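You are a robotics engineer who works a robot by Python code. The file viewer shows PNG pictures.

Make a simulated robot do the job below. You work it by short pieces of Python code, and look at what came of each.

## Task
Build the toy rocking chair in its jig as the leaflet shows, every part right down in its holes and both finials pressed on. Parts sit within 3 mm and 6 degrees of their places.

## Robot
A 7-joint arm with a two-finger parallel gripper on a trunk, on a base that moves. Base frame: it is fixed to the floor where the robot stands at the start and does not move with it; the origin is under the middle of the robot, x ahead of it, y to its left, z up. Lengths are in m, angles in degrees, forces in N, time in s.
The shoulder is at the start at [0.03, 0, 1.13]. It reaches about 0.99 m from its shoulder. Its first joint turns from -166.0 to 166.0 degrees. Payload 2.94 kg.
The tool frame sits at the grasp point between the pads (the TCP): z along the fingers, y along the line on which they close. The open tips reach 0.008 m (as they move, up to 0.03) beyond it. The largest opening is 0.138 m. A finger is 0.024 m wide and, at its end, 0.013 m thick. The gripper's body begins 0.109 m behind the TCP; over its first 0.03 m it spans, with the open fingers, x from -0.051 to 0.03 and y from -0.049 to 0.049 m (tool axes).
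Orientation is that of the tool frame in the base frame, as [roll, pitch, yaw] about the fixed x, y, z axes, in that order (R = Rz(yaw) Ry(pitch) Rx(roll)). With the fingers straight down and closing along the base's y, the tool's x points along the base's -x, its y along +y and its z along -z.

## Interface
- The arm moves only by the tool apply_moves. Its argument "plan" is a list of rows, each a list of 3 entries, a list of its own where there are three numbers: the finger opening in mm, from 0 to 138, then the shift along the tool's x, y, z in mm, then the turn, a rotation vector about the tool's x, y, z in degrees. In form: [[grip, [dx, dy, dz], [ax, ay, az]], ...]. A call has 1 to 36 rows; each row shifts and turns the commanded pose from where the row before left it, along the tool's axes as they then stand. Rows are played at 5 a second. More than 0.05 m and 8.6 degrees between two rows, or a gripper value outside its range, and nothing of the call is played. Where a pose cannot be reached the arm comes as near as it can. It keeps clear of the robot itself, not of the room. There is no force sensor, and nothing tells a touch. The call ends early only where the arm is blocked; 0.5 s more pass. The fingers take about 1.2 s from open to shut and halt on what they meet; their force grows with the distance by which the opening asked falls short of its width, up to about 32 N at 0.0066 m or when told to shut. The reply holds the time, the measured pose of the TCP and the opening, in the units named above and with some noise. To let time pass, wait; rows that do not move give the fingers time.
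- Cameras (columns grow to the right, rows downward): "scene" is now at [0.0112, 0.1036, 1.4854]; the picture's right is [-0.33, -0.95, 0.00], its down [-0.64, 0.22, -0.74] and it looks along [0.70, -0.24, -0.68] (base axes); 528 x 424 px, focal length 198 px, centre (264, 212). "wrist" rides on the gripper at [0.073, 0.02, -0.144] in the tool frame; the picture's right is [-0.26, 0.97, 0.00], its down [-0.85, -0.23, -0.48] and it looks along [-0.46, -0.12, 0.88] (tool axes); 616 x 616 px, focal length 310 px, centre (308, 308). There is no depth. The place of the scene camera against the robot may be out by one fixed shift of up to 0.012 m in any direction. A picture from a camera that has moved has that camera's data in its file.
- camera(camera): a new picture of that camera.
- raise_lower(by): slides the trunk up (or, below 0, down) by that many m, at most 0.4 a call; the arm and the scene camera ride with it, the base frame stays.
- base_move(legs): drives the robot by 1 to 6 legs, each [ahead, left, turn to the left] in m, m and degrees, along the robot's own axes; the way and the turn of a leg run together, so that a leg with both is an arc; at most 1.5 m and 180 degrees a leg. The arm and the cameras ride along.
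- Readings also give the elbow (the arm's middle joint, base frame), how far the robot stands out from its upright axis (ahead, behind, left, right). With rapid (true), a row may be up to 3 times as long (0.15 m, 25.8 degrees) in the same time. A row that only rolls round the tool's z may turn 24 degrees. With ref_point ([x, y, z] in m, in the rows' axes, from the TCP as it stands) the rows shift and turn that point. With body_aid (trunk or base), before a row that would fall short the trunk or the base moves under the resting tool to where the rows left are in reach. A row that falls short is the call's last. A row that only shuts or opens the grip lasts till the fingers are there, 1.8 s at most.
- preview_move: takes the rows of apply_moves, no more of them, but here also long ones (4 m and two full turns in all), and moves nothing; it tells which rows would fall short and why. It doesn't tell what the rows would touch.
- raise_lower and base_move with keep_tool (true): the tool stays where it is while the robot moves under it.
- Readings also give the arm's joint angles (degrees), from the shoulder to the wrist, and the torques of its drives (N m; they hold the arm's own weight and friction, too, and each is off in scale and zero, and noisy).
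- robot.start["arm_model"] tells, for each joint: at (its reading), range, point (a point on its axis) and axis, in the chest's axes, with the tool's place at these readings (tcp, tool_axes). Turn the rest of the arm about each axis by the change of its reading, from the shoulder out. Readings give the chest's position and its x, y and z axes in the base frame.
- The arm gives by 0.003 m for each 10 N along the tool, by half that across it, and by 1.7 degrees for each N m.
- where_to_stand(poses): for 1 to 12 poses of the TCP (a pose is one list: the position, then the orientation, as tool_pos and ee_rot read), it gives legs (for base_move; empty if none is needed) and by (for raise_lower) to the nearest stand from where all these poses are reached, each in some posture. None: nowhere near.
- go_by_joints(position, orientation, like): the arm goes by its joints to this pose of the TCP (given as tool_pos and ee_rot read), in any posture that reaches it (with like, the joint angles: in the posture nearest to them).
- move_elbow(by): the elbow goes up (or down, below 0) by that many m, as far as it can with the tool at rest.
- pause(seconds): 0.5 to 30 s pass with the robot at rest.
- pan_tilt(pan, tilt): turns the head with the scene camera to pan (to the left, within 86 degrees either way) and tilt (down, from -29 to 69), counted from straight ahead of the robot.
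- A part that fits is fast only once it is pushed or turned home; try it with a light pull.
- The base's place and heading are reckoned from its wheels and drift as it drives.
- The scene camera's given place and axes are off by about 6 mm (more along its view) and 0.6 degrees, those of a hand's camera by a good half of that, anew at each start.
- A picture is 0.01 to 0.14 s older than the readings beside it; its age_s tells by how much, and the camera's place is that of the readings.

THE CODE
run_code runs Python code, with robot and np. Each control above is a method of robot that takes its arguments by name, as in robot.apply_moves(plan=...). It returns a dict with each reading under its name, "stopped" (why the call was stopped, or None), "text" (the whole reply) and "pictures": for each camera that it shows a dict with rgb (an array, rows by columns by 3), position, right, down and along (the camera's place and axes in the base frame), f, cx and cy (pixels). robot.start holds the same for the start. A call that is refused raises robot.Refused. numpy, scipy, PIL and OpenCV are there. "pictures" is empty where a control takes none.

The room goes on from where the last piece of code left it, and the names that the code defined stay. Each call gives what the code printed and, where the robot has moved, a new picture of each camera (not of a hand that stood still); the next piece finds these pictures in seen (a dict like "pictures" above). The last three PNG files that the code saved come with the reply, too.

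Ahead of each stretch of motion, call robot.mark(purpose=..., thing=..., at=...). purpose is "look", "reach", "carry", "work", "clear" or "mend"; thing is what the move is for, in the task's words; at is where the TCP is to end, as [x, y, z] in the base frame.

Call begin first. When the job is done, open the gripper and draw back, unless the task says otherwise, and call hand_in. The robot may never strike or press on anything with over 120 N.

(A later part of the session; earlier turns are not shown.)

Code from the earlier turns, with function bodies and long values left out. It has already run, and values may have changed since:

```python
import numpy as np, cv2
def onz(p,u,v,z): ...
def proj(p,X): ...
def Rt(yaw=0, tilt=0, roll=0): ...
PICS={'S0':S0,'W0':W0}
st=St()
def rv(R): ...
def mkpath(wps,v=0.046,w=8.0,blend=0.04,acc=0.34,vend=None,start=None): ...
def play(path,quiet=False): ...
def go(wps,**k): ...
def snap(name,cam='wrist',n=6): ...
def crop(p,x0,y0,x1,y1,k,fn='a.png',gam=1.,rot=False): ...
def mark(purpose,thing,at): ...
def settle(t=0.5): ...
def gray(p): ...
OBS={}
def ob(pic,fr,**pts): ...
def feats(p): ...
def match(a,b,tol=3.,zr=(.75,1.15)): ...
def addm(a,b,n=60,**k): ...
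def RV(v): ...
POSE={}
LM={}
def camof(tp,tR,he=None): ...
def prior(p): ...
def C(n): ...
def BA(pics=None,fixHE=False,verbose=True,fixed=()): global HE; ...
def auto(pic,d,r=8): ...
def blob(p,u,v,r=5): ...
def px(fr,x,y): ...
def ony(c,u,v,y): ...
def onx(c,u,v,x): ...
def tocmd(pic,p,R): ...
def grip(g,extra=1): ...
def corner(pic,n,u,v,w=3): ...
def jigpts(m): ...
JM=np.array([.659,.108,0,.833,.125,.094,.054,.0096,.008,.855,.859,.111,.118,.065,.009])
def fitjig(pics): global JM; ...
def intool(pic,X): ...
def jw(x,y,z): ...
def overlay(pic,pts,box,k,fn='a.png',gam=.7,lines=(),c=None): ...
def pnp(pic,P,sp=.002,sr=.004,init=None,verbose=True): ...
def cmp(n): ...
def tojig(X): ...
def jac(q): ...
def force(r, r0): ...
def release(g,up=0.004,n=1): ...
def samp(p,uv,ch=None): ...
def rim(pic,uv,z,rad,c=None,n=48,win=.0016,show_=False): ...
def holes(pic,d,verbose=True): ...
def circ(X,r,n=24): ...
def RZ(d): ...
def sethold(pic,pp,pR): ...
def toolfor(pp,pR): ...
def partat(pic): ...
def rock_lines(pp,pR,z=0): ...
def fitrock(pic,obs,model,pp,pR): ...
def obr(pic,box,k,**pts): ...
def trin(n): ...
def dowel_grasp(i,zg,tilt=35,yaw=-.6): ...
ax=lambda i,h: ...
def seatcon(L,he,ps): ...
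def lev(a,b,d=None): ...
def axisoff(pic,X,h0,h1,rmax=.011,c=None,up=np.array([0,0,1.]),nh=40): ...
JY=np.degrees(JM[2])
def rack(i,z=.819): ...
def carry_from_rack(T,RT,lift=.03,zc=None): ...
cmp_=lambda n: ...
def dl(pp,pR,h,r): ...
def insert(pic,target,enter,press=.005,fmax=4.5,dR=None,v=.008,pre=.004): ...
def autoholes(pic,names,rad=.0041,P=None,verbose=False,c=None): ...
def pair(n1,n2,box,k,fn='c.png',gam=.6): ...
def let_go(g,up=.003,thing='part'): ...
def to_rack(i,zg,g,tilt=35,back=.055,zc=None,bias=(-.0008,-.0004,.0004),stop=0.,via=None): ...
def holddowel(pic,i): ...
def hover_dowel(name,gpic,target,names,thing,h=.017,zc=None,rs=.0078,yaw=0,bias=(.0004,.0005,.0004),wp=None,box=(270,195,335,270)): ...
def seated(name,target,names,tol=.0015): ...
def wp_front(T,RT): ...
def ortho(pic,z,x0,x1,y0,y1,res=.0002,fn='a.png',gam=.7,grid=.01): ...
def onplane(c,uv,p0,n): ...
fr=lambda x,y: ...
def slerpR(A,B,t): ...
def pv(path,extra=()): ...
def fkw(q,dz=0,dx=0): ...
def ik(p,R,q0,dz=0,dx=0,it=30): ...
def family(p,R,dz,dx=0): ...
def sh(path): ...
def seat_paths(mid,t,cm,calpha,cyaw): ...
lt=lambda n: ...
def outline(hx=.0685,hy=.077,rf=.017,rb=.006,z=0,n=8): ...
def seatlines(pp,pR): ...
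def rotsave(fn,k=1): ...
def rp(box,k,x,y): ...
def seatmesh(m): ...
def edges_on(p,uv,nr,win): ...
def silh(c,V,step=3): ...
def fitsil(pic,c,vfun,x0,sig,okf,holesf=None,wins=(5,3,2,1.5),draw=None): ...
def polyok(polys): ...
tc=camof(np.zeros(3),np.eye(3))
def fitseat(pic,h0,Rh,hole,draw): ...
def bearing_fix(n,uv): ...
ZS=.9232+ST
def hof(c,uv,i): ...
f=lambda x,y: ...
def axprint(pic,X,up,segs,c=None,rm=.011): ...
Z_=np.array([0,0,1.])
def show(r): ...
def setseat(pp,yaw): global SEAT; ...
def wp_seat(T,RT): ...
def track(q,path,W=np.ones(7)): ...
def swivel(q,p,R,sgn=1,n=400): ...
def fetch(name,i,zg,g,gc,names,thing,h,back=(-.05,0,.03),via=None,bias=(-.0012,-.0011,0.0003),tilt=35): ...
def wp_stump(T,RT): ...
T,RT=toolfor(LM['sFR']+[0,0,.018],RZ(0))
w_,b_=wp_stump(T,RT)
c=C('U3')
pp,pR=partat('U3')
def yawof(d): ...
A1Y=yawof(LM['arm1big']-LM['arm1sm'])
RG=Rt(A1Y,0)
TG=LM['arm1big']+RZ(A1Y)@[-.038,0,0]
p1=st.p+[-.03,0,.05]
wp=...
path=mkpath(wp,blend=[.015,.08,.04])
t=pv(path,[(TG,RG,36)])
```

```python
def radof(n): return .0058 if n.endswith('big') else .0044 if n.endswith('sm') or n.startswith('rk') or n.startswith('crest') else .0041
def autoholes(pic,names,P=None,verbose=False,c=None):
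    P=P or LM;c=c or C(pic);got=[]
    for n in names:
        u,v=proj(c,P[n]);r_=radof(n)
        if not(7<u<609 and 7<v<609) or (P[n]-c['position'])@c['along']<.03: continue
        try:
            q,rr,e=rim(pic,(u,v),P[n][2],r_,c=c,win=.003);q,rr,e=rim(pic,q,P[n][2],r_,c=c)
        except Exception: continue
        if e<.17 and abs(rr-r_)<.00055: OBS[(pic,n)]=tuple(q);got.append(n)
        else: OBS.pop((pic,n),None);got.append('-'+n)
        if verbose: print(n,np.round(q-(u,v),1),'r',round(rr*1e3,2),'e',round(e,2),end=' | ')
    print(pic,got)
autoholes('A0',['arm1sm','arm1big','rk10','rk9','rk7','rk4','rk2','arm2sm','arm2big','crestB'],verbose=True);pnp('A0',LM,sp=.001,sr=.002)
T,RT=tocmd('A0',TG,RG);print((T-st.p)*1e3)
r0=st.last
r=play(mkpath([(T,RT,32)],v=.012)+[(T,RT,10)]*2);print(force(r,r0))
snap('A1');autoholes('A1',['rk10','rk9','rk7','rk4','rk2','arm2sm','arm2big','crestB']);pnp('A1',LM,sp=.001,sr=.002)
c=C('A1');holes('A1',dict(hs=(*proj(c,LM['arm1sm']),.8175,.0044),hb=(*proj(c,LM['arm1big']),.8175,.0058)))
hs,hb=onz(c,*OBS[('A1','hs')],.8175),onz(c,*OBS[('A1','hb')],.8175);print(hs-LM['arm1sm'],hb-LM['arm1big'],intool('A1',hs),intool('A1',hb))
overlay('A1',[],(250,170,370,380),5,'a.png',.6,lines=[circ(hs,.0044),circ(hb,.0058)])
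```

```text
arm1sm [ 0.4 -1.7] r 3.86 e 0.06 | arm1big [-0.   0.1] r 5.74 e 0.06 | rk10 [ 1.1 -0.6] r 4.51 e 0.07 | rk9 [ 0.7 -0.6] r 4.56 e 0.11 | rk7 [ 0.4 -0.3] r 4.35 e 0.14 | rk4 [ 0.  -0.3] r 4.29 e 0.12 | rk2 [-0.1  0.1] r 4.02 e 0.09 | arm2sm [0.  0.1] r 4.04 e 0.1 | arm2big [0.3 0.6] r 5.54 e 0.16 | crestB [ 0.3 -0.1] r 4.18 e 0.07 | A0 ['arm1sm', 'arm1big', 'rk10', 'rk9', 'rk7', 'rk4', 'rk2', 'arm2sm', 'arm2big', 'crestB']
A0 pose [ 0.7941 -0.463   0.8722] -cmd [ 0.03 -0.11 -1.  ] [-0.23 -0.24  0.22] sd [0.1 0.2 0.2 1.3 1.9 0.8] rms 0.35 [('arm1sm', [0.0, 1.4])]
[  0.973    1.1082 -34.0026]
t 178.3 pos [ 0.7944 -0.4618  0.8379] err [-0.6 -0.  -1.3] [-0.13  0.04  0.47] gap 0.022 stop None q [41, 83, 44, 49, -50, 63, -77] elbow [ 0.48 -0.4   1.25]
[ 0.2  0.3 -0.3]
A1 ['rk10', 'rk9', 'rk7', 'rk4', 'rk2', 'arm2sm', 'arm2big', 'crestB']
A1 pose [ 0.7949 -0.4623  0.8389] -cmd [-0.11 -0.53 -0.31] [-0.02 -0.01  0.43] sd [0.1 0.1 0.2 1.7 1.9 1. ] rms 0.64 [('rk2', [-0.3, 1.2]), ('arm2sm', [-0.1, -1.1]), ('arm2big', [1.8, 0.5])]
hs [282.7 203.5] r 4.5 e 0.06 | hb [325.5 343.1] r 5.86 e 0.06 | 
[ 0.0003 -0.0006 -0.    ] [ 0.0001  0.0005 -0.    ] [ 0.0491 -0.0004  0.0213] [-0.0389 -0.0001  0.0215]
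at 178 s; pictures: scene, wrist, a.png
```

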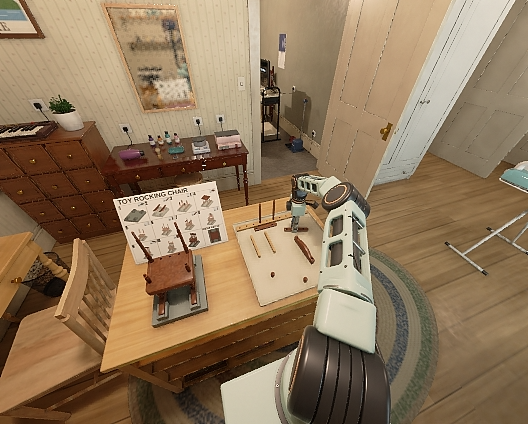

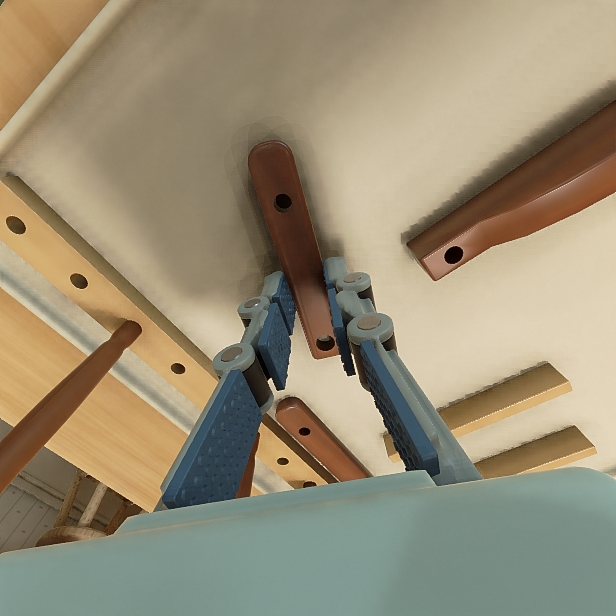

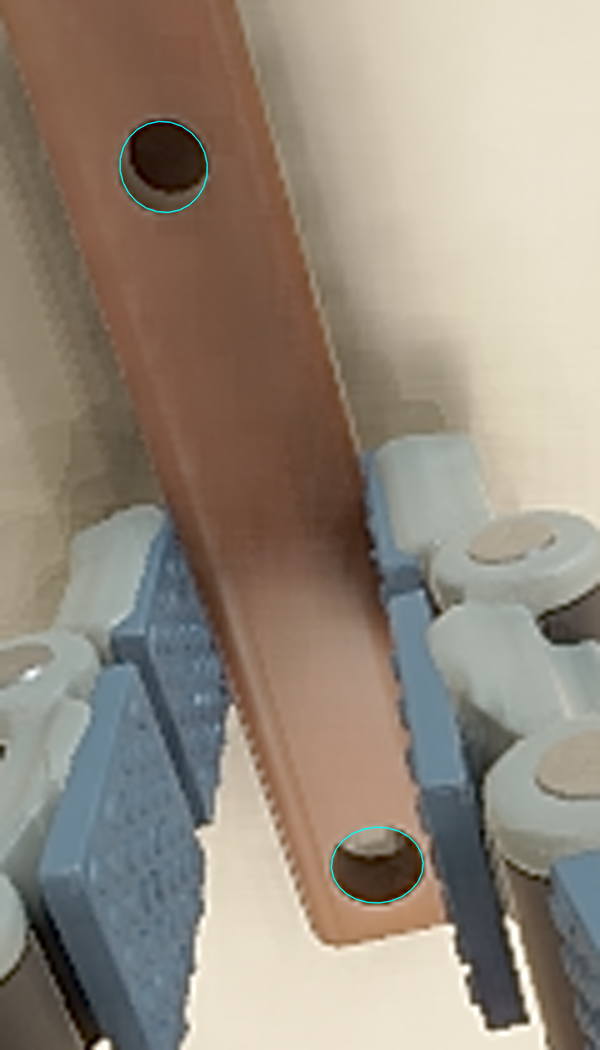

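```python
for n in('arm2big','rk2'): OBS.pop(('A1',n),None)
pnp('A1',LM,sp=.001,sr=.002)
def armhold(pic,uvs,uvb,z0):
    a=onz(tc,*uvs,z0);b=onz(tc,*uvb,z0);o=tc['position'];k=.0871/np.linalg.norm(a-b);print('scale',k)
    return o+(a-o)*k,o+(b-o)*k
c=C('A1');hs,hb=onz(c,*OBS[('A1','hs')],.8175),onz(c,*OBS[('A1','hb')],.8175);print(np.linalg.norm(hs-hb),intool('A1',hs),intool('A1',hb))
tc=camof(np.zeros(3),np.eye(3));a_,b_=armhold('A1',OBS[('A1','hs')],OBS[('A1','hb')],.021);print(a_,b_)
for pic,n in(('U0','sB5'),('U1','sB5'),('U2','sB5'),('U3','sB5'),('U2','sB1'),('U3','sB1'),('P2','sB1'),('U0','sB1')):
    axprint(pic,LM[n],Z_,[(.012,.028),(.045,.07),(.07,.095),(.095,.12),(.127,.14)])
```

```text
A1 pose [ 0.7949 -0.4622  0.8386] -cmd [-0.12 -0.4  -0.55] [-0.21 -0.01  0.4 ] sd [0.1 0.1 0.2 1.5 1.9 1. ] rms 0.16 []
0.0877993259565742 [ 0.0491 -0.0004  0.0212] [-0.0387 -0.0001  0.0211]
scale 0.9925424276204687
[ 0.0493 -0.0002  0.0198] [-0.0378  0.0001  0.0198]
U0 [(20, 40, 0.34, 7.36), (58, 40, 0.07, 4.95), (82, 40, 0.14, 5.05), (108, 2, -1.07, 3.68), (134, 16, 1.27, 7.22)] n [ 0.52  0.85 -0.  ]
U1 [(20, 40, 0.21, 7.18), (58, 40, 0.07, 4.95), (82, 20, 0.21, 5.02), (108, 13, -0.48, 6.94), (134, 0, None, None)] n [ 0.53  0.85 -0.  ]
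U2 [(20, 36, -0.83, 4.09), (58, 40, 0.14, 5.09), (82, 40, 0.34, 5.16), (108, 40, 0.34, 5.12), (134, 40, 0.27, 3.71)] n [ 0.09  1.   -0.  ]
U3 [(20, 21, -2.27, 5.29), (58, 40, -0.72, 4.61), (82, 40, -0.28, 5.16), (108, 40, -0.48, 5.16), (134, 0, None, None)] n [ 0.07  1.   -0.  ]
U2 [(20, 40, 0.48, 7.32), (58, 40, 0.55, 5.16), (82, 40, 0.62, 5.16), (108, 40, 0.48, 5.12), (134, 40, 0.62, 3.71)] n [-0.41  0.91  0.  ]
U3 [(20, 40, 0.62, 7.36), (58, 40, 0.55, 5.22), (82, 40, 0.48, 5.09), (108, 40, 0.34, 5.22), (134, 28, -0.93, 5.09)] n [-0.42  0.91  0.  ]
P2 [(20, 40, 0.41, 7.42), (58, 40, 0.21, 5.22), (82, 40, -0.24, 5.53), (108, 25, -1.93, 7.15), (134, 0, None, None)] n [-0.59  0.81  0.  ]
U0 [(20, 35, -0.41, 6.32), (58, 40, -1.13, 4.54), (82, 40, -0.1, 4.98), (108, 40, 0.21, 5.22), (134, 38, 0.14, 3.71)] n [ 0.08  1.   -0.  ]
at 178 s; pictures: none, as the robot has not moved
```

```python
AT=.0115
def sethold_arm(a_,b_):
    x=(b_-a_)/np.linalg.norm(b_-a_);z=np.array([0,0,-1.]);z-=x*(z@x);z/=np.linalg.norm(z);st.hold=(np.array(b_),np.c_[x,np.cross(z,x),z])
sethold_arm(np.array([.0492,-.0003,.0204]),np.array([-.0382,0,.0204]))
PR=LM['sB5']+[0,.00025,0];PL=LM['sB1']+[0,.0004,0];SY=JY+.35
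T,RT=toolfor(PR+[0,0,.1624+.008+AT],RZ(SY));T=T+[.0008,.0003,.0015];print(T)
wp=[(st.p+[0,0,.06],None,None,.025),((.73,-.25,1.06),slerpR(st.R,RT,.5),None),(T+[0,-.05,.03],RT,None),(T+[0,0,.022],RT,None),(T,RT,None,.015)]
path=mkpath(wp,blend=[.03,.08,.03,.012]);t=pv(path,[(T-[0,0,.07],RT,10),(T-[0,0,.14],RT,10)]);print(t)
if 'every' in t[1]:
    mark('carry','arm',T-[0,0,.13])
    play(path);settle();snap('A2');autoholes('A2',['sB2','sB3','sB4']);pnp('A2',LM,sp=.001,sr=.002)
    ln=[[PL,PL+[0,0,.1624]],[PR,PR+[0,0,.1624]],[LM['sFL'],LM['sFL']+[0,0,.0494]],[LM['sFR'],LM['sFR']+[0,0,.0494]]]
    overlay('A2',list(jigpts(JM).values()),(230,40,560,380),4,'a.png',.6,lines=ln)
```

```text
[0.6798 0.0448 1.1508]
(18, 'every row is in reach')
t 182.4 pos [0.6778 0.0426 1.1486] err [-2.  -2.2 -2.2] [ 0.2  -0.2  -0.09] gap 0.022 stop None q [5, 35, 46, 86, -26, 70, 44] elbow [ 0.42 -0.18  1.51]
A2 ['-sB2', 'sB3', 'sB4']
A2 pose [0.6773 0.0416 1.1491] -cmd [-2.52 -3.24 -1.72] [ 0.17 -0.13 -0.11] sd [0.6 0.5 1.1 2.2 2.1 2. ] rms 0.13 []
at 183 s; pictures: scene, wrist, a.png
```

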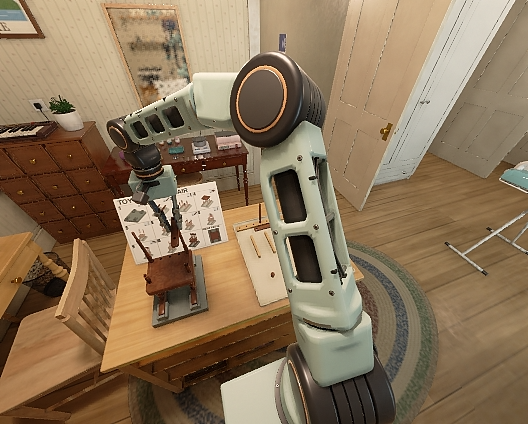

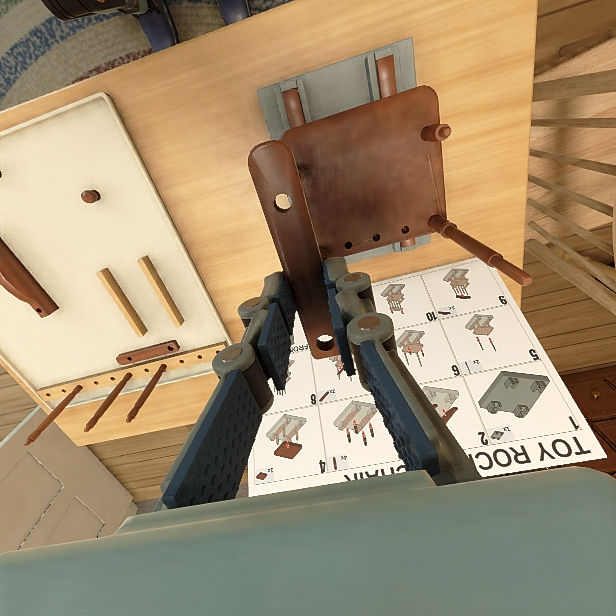

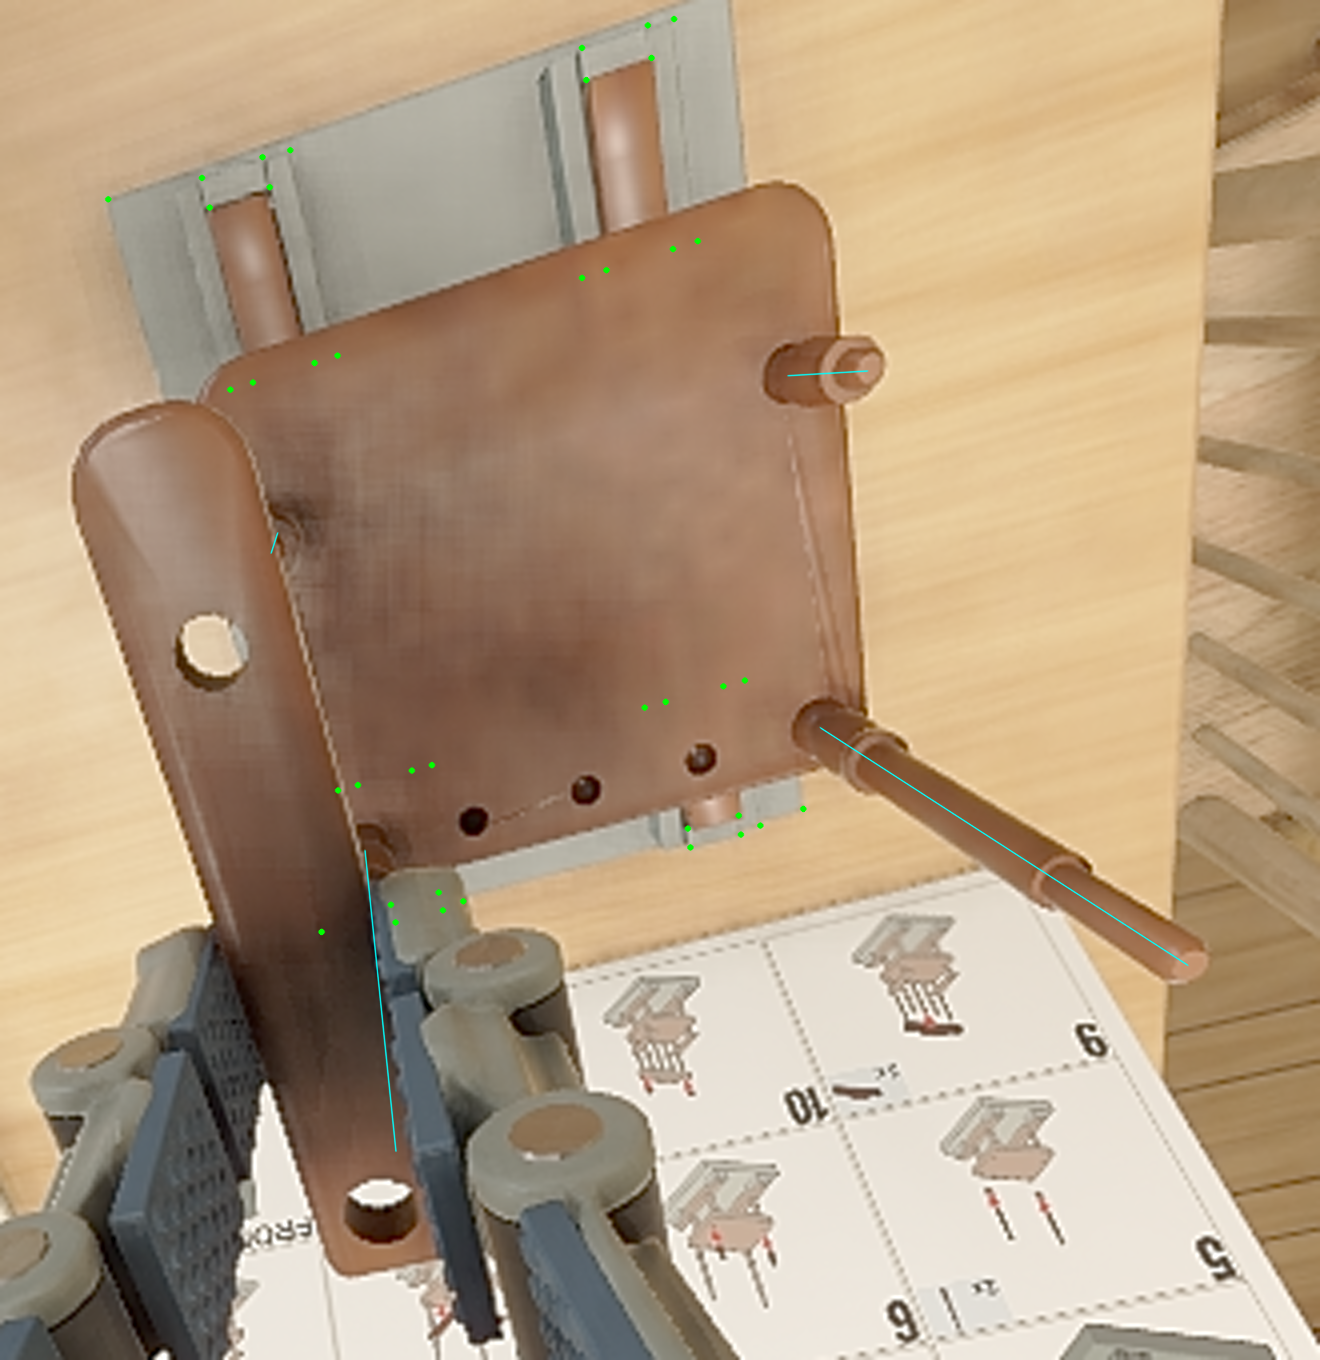

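```python
LM['tPL']=PL+[0,0,.1624];LM['tPR']=PR+[0,0,.1624];LM['tSL']=LM['sFL']+[0,0,.0494];LM['tSR']=LM['sFR']+[0,0,.0494]
ob('A2',(230,40,4),tPL=(1189,965),tSL=(869,370),jFR=(108,199),jBL=(803,808),sB2=(701,759))
PJ=dict(LM);PJ.update(jigpts(JM));pnp('A2',PJ,sp=.001,sr=.002)
holes('A2',dict(hs=(282.7,203.5,1.128,.0044),hb=(325.5,343.1,1.128,.0058)))
pp,pR=partat('A2');d=PR+[0,0,.145]-pp;print(d*1e3,rv(pR@RZ(-SY)))
dR=RZ(SY)@pR.T;Rn=dR@st.R;p0=st.p+[d[0],d[1],0]+(st.R@st.hold[0]-Rn@st.hold[0]);r0=st.last
r=go([(p0+[0,0,-.003],Rn,None),(p0+[0,0,-.015],Rn,None)],v=.007,blend=.001);f=force(r,r0);print(f)
if f[2]<4:
    r=go([(p0+[0,0,d[2]],Rn,None)],v=.01);print(force(r,r0))
settle();snap('A3');crop(PICS['A3'],295,315,365,400,12,'a.png',.55)
```

```text
A2 pose [0.6773 0.0414 1.1489] -cmd [-2.48 -3.37 -1.87] [ 0.19 -0.15 -0.12] sd [0.3 0.3 0.4 1.2 1.2 1.2] rms 0.11 []
hs [283.  202.7] r 4.79 e 0.08 | hb [325.3 343.5] r 5.71 e 0.06 | 
[  1.6287   3.0865 -36.6256] [ 0.1884 -0.1453 -0.1222]
t 184.3 pos [0.6791 0.047  1.1345] err [-2.4 -0.9 -1.4] [ 0.09 -0.24  0.19] gap 0.022 stop None q [4, 37, 45, 86, -27, 69, 45] elbow [ 0.43 -0.18  1.5 ]
[ 0.2  0.7 -1.1]
t 185.6 pos [0.6784 0.0477 1.1122] err [-3.1 -0.2 -2.1] [ 0.09 -0.24  0.29] gap 0.022 stop None q [4, 38, 44, 87, -28, 66, 46] elbow [ 0.43 -0.18  1.5 ]
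[0.1 0.1 0.4]
at 186 s; pictures: scene, wrist, a.png
```

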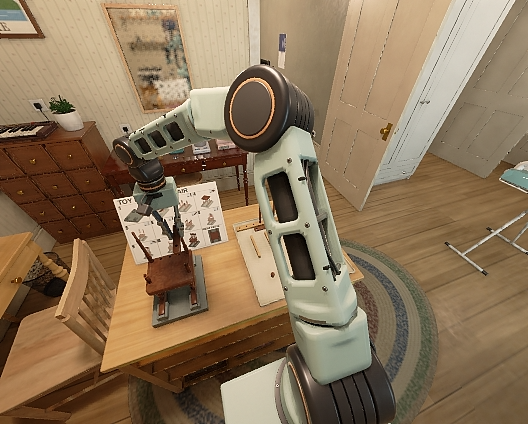

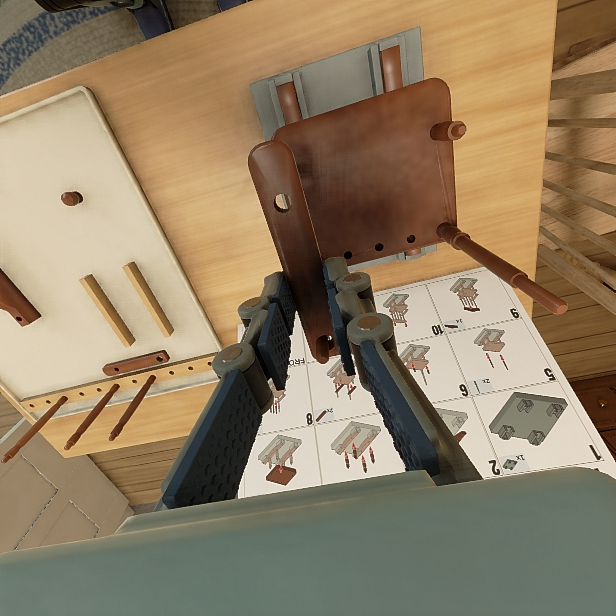

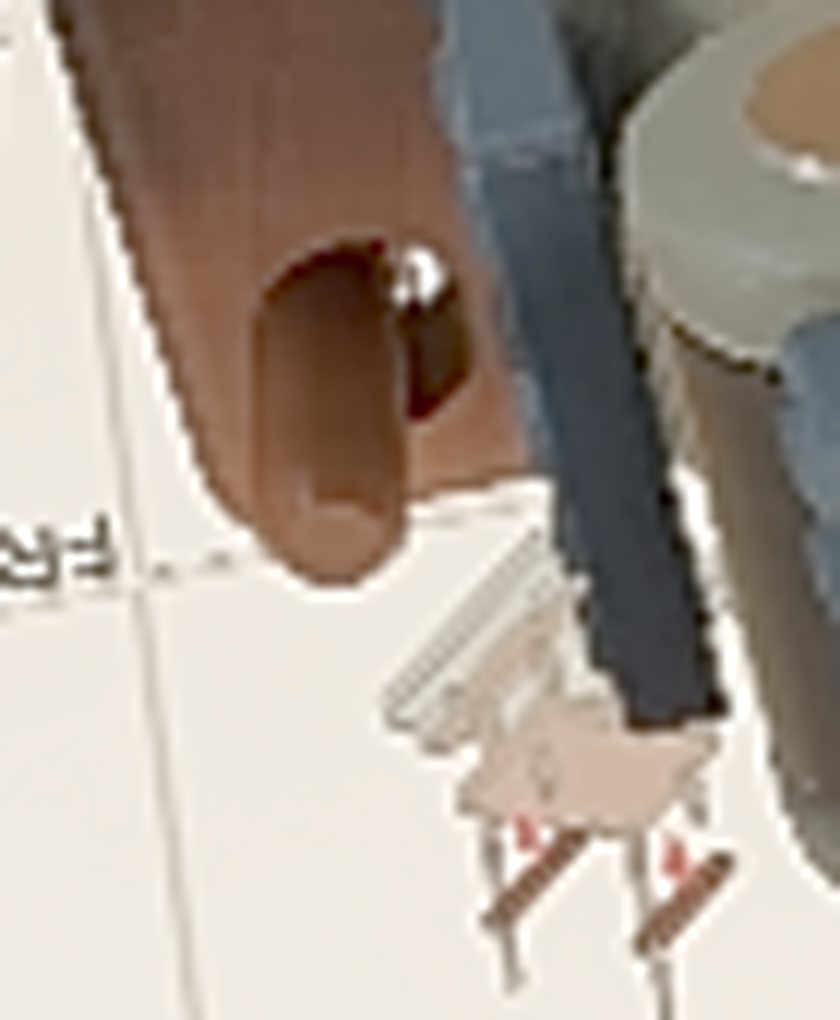

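```python
def tipfit(pic,n,rad=.0026,win=.0012):
    c=C(pic);uv=proj(c,LM[n]);return uv
autoholes('A3',['sB2','sB3','sB4']);pnp('A3',LM,sp=.001,sr=.002)
overlay('A3',[LM['tPL'],LM['tSL']],(425,110,580,325),6,'a.png',.6)
```

```text
A3 ['sB2', 'sB3', 'sB4']
A3 pose [0.6796 0.0464 1.1124] -cmd [-1.91 -1.47 -1.84] [ 0.01 -0.2   0.11] sd [0.5 0.4 0.9 2.1 2.  2. ] rms 0.08 []
at 186 s; pictures: a.png
```

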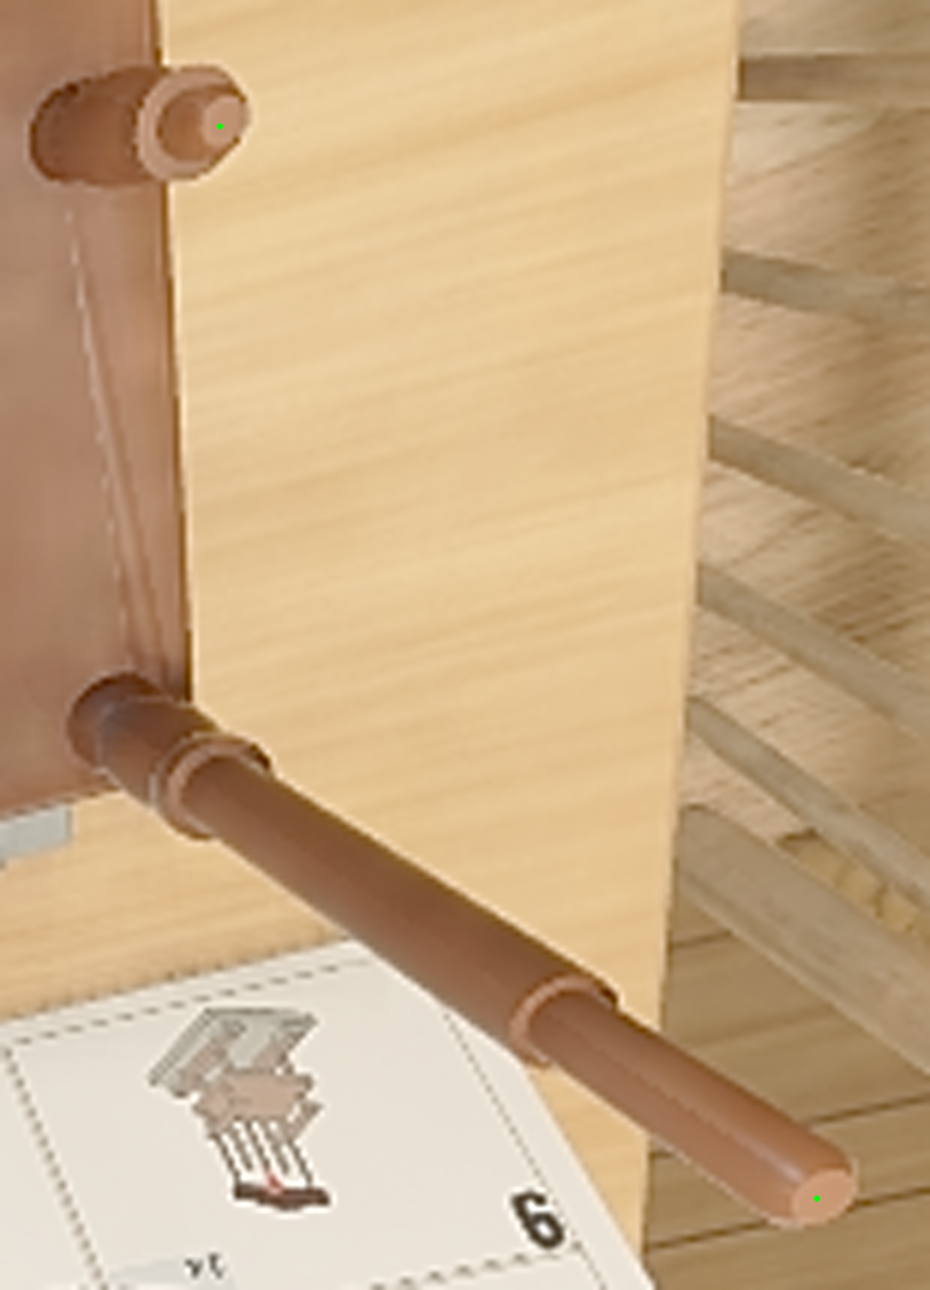

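```python
ob('A3',(425,110,6),tPL=(824,1197),tSL=(224,121));pnp('A3',LM,sp=.001,sr=.002)
c=C('A3');tp=onz(c,*px((295,315,12),333,542),LM['tPR'][2]);print('right tip - nominal',(tp-LM['tPR'])*1e3)
pp,pR=partat('A3');print('hole - nominal',(pp-PR)*1e3,rv(pR@RZ(-SY)))
hb=onz(c,325.4,343.3,pp[2]);print('hole px',(hb-PR)*1e3)
d=(tp-hb)*[1,1,0];print(d*1e3)
r0=st.last;p0=st.p+d
zsh=ZS+.1243+AT-pp[2];print('to shoulder',zsh)
r=go([(p0+[0,0,-.003],None,None),(p0+[0,0,zsh+.002],None,None),(p0+[0,0,zsh-.004],None,None)],v=.005,blend=.001);f=force(r,r0);print(f)
snap('A4');pair('A3','A4',(295,315,365,410),7,gam=.55)
```

```text
A3 pose [0.6801 0.0464 1.1117] -cmd [-1.33 -1.52 -2.61] [ 0.03 -0.15  0.12] sd [0.4 0.3 0.3 1.5 1.6 1.7] rms 0.14 []
right tip - nominal [-0.1839 -0.037   0.    ]
hole - nominal [  1.1494   1.9592 144.2689] [-0.1618 -0.0087  0.2458]
hole px [  1.2434   1.8923 144.2689]
[-1.4273 -1.9293  0.    ]
to shoulder -0.008468922960893854
t 187.2 pos [0.6791 0.0454 1.1019] err [-0.9 -0.6  0.1] [ 0.09 -0.54  0.29] gap 0.022 stop None q [4, 38, 44, 89, -29, 64, 46] elbow [ 0.44 -0.18  1.5 ]
[ 0.4 -0.1  3.7]
at 187 s; pictures: scene, wrist, c.png
```

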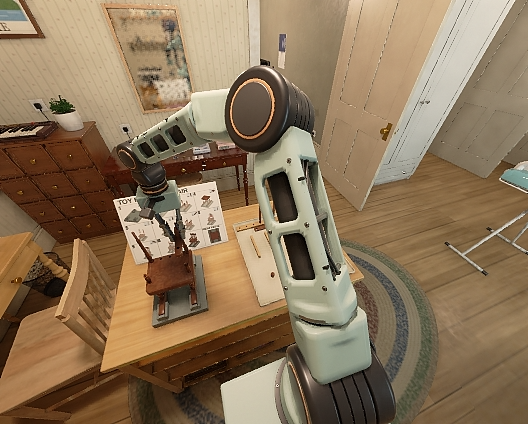

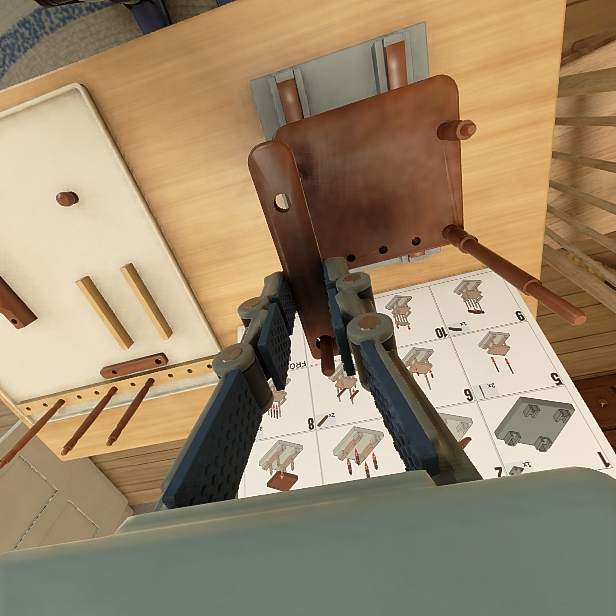

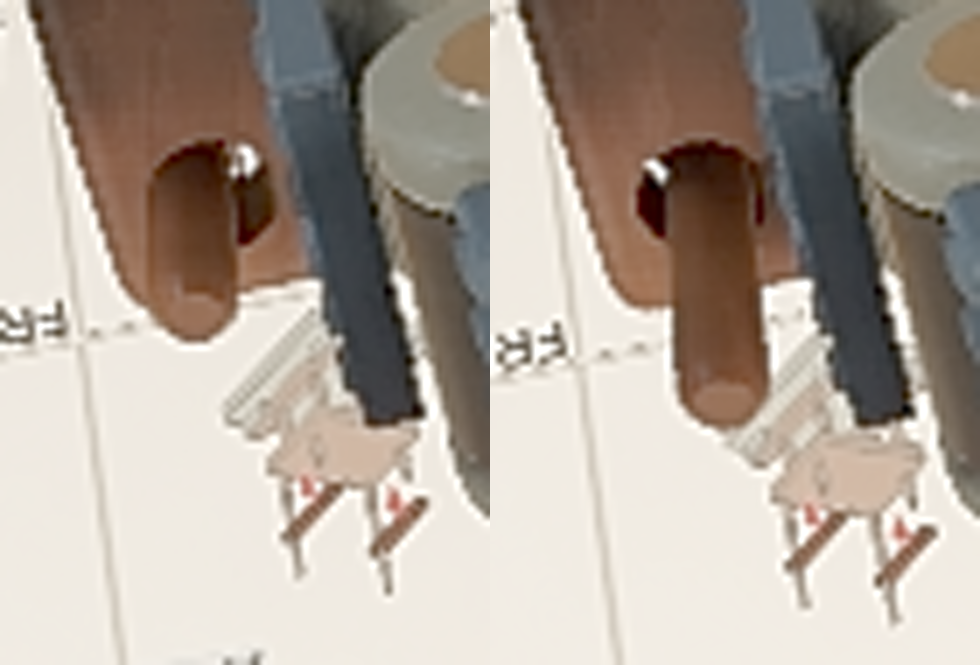

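```python
print(PICS['A4'].keys())
crop(PICS['A4'],0,0,616,616,1.5,'a.png',gam=.7)
crop(PICS['A4'],280,300,380,400,9,'b.png',gam=.7)
```

```text
dict_keys(['position', 'right', 'down', 'along', 'f', 'cx', 'cy', 'age_s', 'rgb', 'cmd', 'meas', 'gap', 'q'])
at 187 s; pictures: a.png, b.png
```

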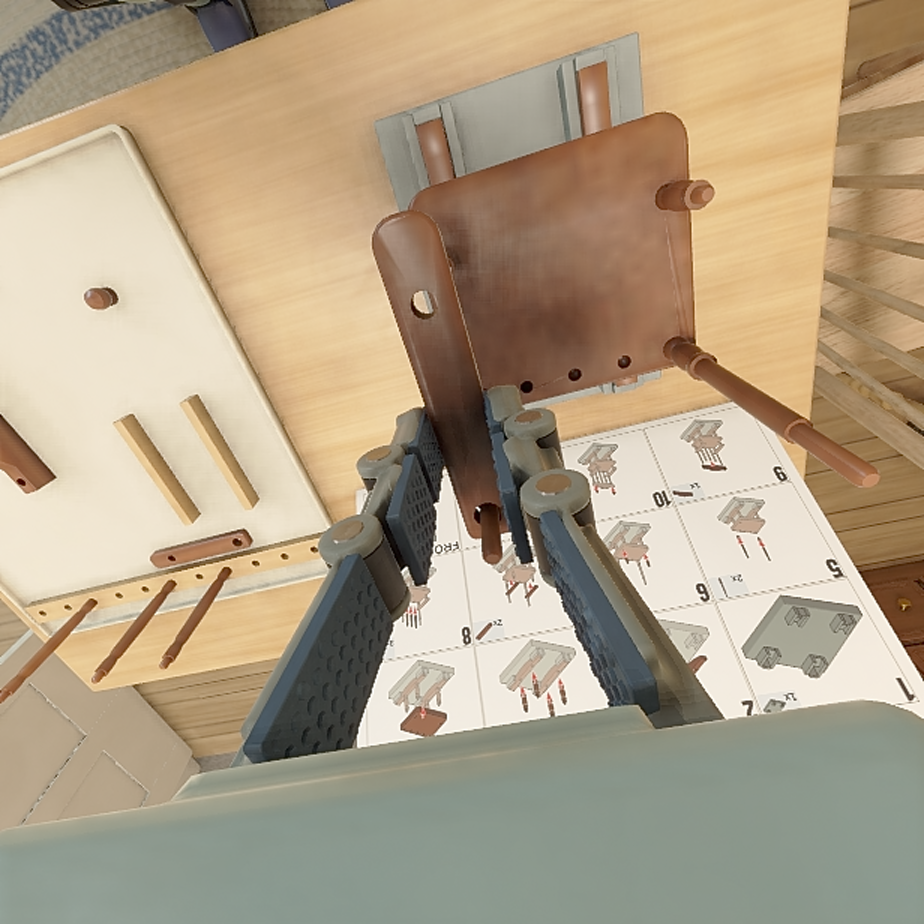

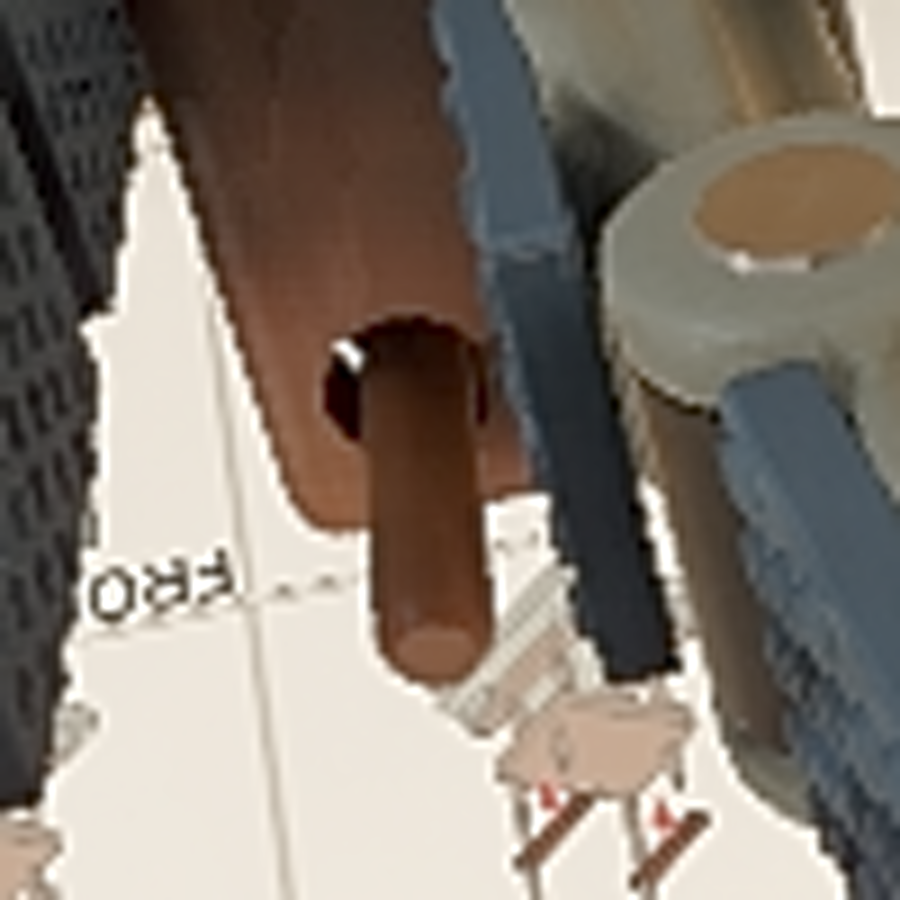

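```python
print([(k,np.round(v,1)) for k,v in OBS.items() if k[0] in('A2','A3','A4')])
for n in ('A2','A3','A4'):
    if n in POSE: print(n,POSE[n][0],PICS[n]['cmd'][0])
autoholes('A4',['sB2','sB3','sB4'],verbose=True)
overlay('A4',[LM[k] for k in ['tPL','tSL','tPR','sB2','sB3','sB4']],(430,100,610,340),4,'a.png')
```

```text
[(('A2', 'sB3'), array([376.5, 237.6])), (('A2', 'sB4'), array([348.5, 245.4])), (('A2', 'tPL'), array([527.2, 281.2])), (('A2', 'tSL'), array([447.2, 132.5])), (('A2', 'jFR'), array([257. ,  89.8])), (('A2', 'jBL'), array([430.8, 242. ])), (('A2', 'sB2'), array([405.2, 229.8])), (('A2', 'hs'), array([283. , 202.7])), (('A2', 'hb'), array([325.3, 343.5])), (('A3', 'sB2'), array([411.1, 239. ])), (('A3', 'sB3'), array([379.1, 247.1])), (('A3', 'sB4'), array([348. , 255.3])), (('A3', 'tPL'), array([562.3, 309.5])), (('A3', 'tSL'), array([462.3, 130.2]))]
A2 [0.6773 0.0414 1.1489] [0.6798 0.0448 1.1508]
A3 [0.6801 0.0464 1.1117] [0.6815 0.0479 1.1143]
sB2 [ 1.8 -0.3] r 3.99 e 0.11 | sB3 [ 1.5 -0. ] r 3.98 e 0.1 | sB4 [ 1.4 -0. ] r 3.97 e 0.08 | A4 ['sB2', 'sB3', 'sB4']
at 187 s; pictures: a.png
```

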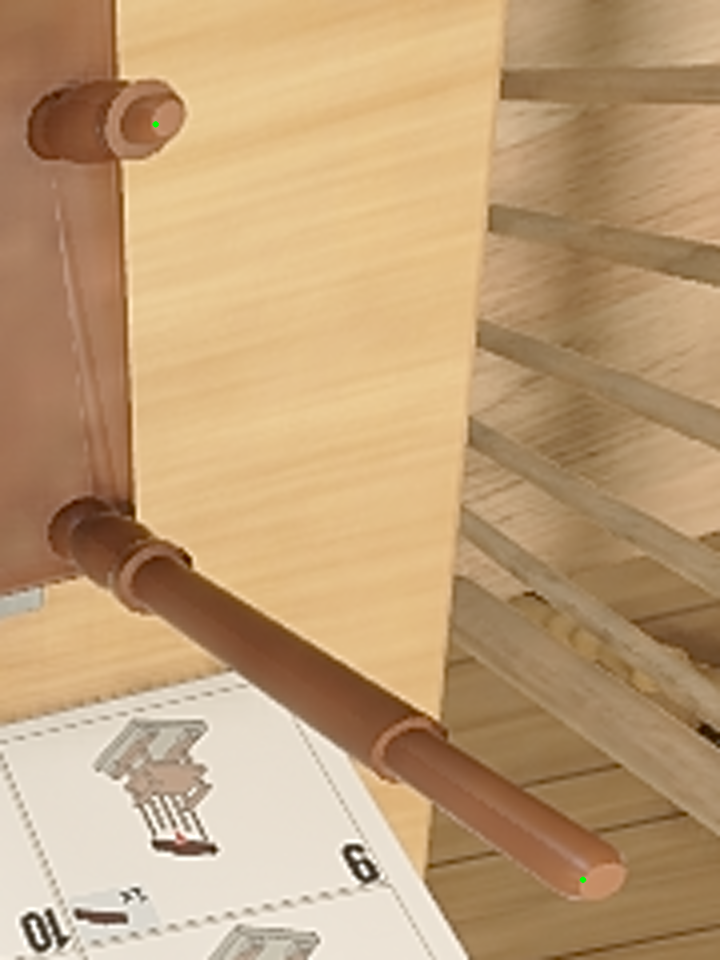

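```python
ob('A4',(430,100,4),tPL=(604,880),tSL=(165,117))
ob('A4',(280,300,9),tPR=(432,651))
pnp('A4',LM,sp=.001,sr=.002)
pp,pR=partat('A4');print('hole top - post',np.round((pp-LM['sB5'])*1e3,2),rv(pR@RZ(0)))
c=C('A4')
print('post tip from picture',np.round((onz(c,*OBS[('A4','tPR')],LM['tPR'][2])-LM['sB5'])*1e3,2))
overlay('A4',[LM['tPR']],(300,325,350,385),14,'a.png',.5,lines=[dl(pp,pR,0,.00585),circ([LM['tPR'][0],LM['tPR'][1],pp[2]],.00375),circ(LM['tPR']-[0,0,.002],.00375),dl(pp,pR,-.0115,.00585)])
```

```text
A4 pose [0.6789 0.0442 1.1016] -cmd [-1.11 -1.75 -0.18] [ 0.08 -0.51  0.06] sd [0.2 0.2 0.2 1.1 1.3 1.7] rms 0.17 []
hole top - post [  0.07   0.03 134.47] [-0.1048 -0.3635 -0.0326]
post tip from picture [ -0.07   0.31 162.4 ]
at 187 s; pictures: a.png
```

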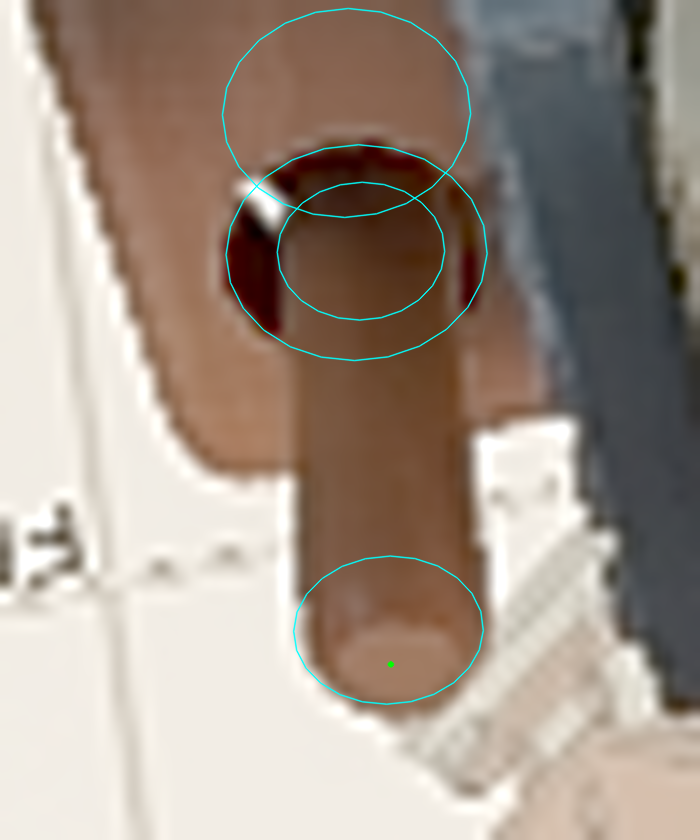

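```python
mark('carry','arm',[0.679,0.0445,1.019])
r=go([(st.p+[0,.0013,0],None,None)],v=.002);print(force(r,r0))
r=settle();print(force(r,r0),r['tool_pos'])
snap('A5');autoholes('A5',['sB2','sB3','sB4'])
for n,w in(('tPL',3),):pass
pair('A4','A5',(305,325,347,385),11,gam=.5)
```

```text
t 187.8 pos [0.6785 0.0479 1.1009] err [-1.5  0.6 -0.9] [-0.01 -0.64  0.29] gap 0.022 stop None q [3, 38, 44, 89, -29, 64, 46] elbow [ 0.44 -0.18  1.5 ]
[0.3 0.2 4.6]
[0.5 0.3 4.3] [0.6785, 0.0478, 1.1009]
A5 ['sB2', 'sB3', 'sB4']
at 188 s; pictures: scene, wrist, c.png
```

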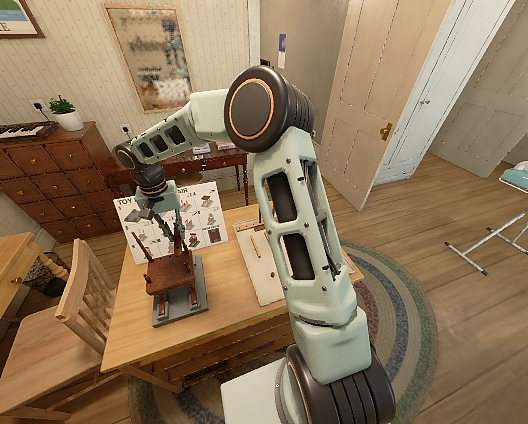

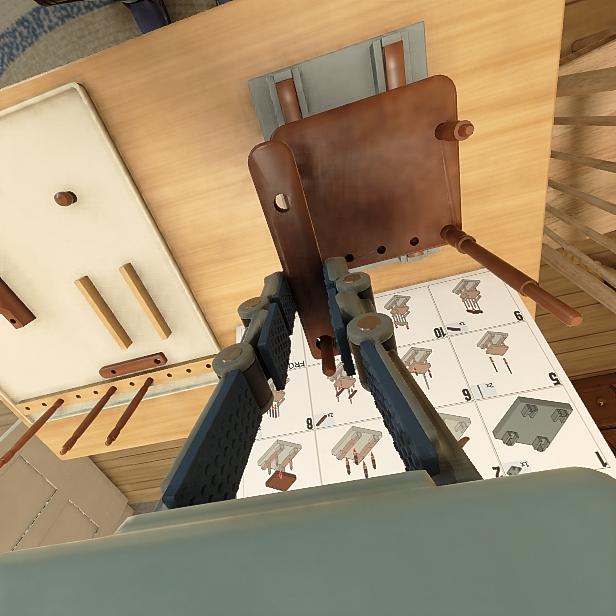

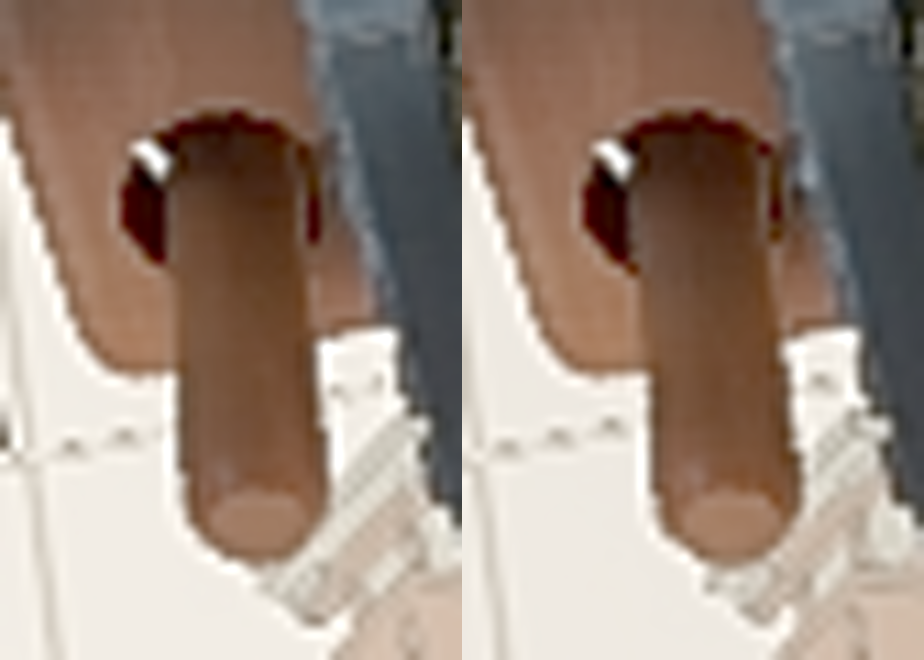

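```python
def track(src,dst,names,w=7,s=12):
    a=gray(PICS[src]).astype(np.float32);b=gray(PICS[dst]).astype(np.float32)
    for n in names:
        u,v=OBS[(src,n)];g=proj(C(dst),LM[n])-proj(C(src),LM[n]) if n in LM else np.zeros(2)
        k=4;T=cv2.resize(cv2.getRectSubPix(a,(2*w+1,2*w+1),(u-.5,v-.5)),None,fx=k,fy=k,interpolation=cv2.INTER_CUBIC)
        S_=cv2.resize(cv2.getRectSubPix(b,(2*s+1,2*s+1),(float(u+g[0]-.5),float(v+g[1]-.5))),None,fx=k,fy=k,interpolation=cv2.INTER_CUBIC)
        m=cv2.matchTemplate(S_,T,cv2.TM_CCOEFF_NORMED);j,i=np.unravel_index(m.argmax(),m.shape)
        def sub(l,c,r): return .5*(l-r)/(l-2*c+r)
        di=sub(*m[j,i-1:i+2]) if 0<i<m.shape[1]-1 else 0;dj=sub(*m[j-1:j+2,i]) if 0<j<m.shape[0]-1 else 0
        OBS[(dst,n)]=(u+g[0]+(i+di)/k-(s-w),v+g[1]+(j+dj)/k-(s-w));print(n,np.round(np.array(OBS[(dst,n)])-(u,v),2),round(float(m.max()),2),end=' | ')
    print()
track('A4','A5',['tPL','tSL','tPR'])
t=OBS.pop(('A5','tPR'));pnp('A5',LM,sp=.001,sr=.002)
pp,pR=partat('A5');print('hole top - post',np.round((pp-LM['sB5'])*1e3,2))
print('post tip from picture',np.round((onz(C('A5'),*t,LM['tPR'][2])-LM['sB5'])*1e3,2))
```

```text
tPL [-3.69  1.16] 0.96 | tSL [-2.26  0.59] 0.99 | tPR [-0.87 -0.38] 0.77 | 
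A5 pose [0.6789 0.0461 1.1013] -cmd [-1.15 -1.18 -0.48] [ 0.03 -0.67  0.05] sd [0.4 0.3 0.3 1.6 1.6 2.2] rms 0.12 []
hole top - post [  0.09   1.88 134.27]
post tip from picture [ -0.69   1.83 162.4 ]
at 188 s; pictures: none, as the robot has not moved
```

```python
mark('mend','arm',st.p+[0,-.0009,.004])
r=go([(st.p+[0,-.0009,.0045],None,None)],v=.004);r=settle();print(force(r,r0),r['tool_pos'])
snap('A6');autoholes('A6',['sB2','sB3','sB4']);track('A5','A6',['tPL','tSL']);pnp('A6',LM,sp=.001,sr=.002)
pp,pR=partat('A6');print('hole top - post',np.round((pp-LM['sB5'])*1e3,2))
overlay('A6',[LM['tPR']],(300,325,350,385),14,'a.png',.5,lines=[dl(pp,pR,0,.00585),circ([LM['tPR'][0],LM['tPR'][1],pp[2]],.00375),circ(LM['tPR']-[0,0,.002],.00375)])
pair('A4','A6',(305,325,347,385),11,gam=.5)
```

```text
t 189.3 pos [0.6777 0.0457 1.1053] err [-2.3 -0.7 -1. ] [-0.01 -0.24  0.19] gap 0.022 stop None q [4, 38, 44, 88, -28, 65, 46] elbow [ 0.43 -0.18  1.5 ]
[ 0.1 -0.2  0.1] [0.6779, 0.0458, 1.1054]
A6 ['sB2', 'sB3', 'sB4']
tPL [-0.15 -2.86] 0.93 | tSL [0.2  0.93] 0.99 | 
A6 pose [0.6788 0.0448 1.1037] -cmd [-1.25 -1.59 -2.57] [ 0.02 -0.13  0.  ] sd [0.4 0.3 0.3 1.7 1.7 2.3] rms 0.18 []
hole top - post [ -0.21   0.53 136.32]
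at 190 s; pictures: scene, wrist, a.png, c.png
```

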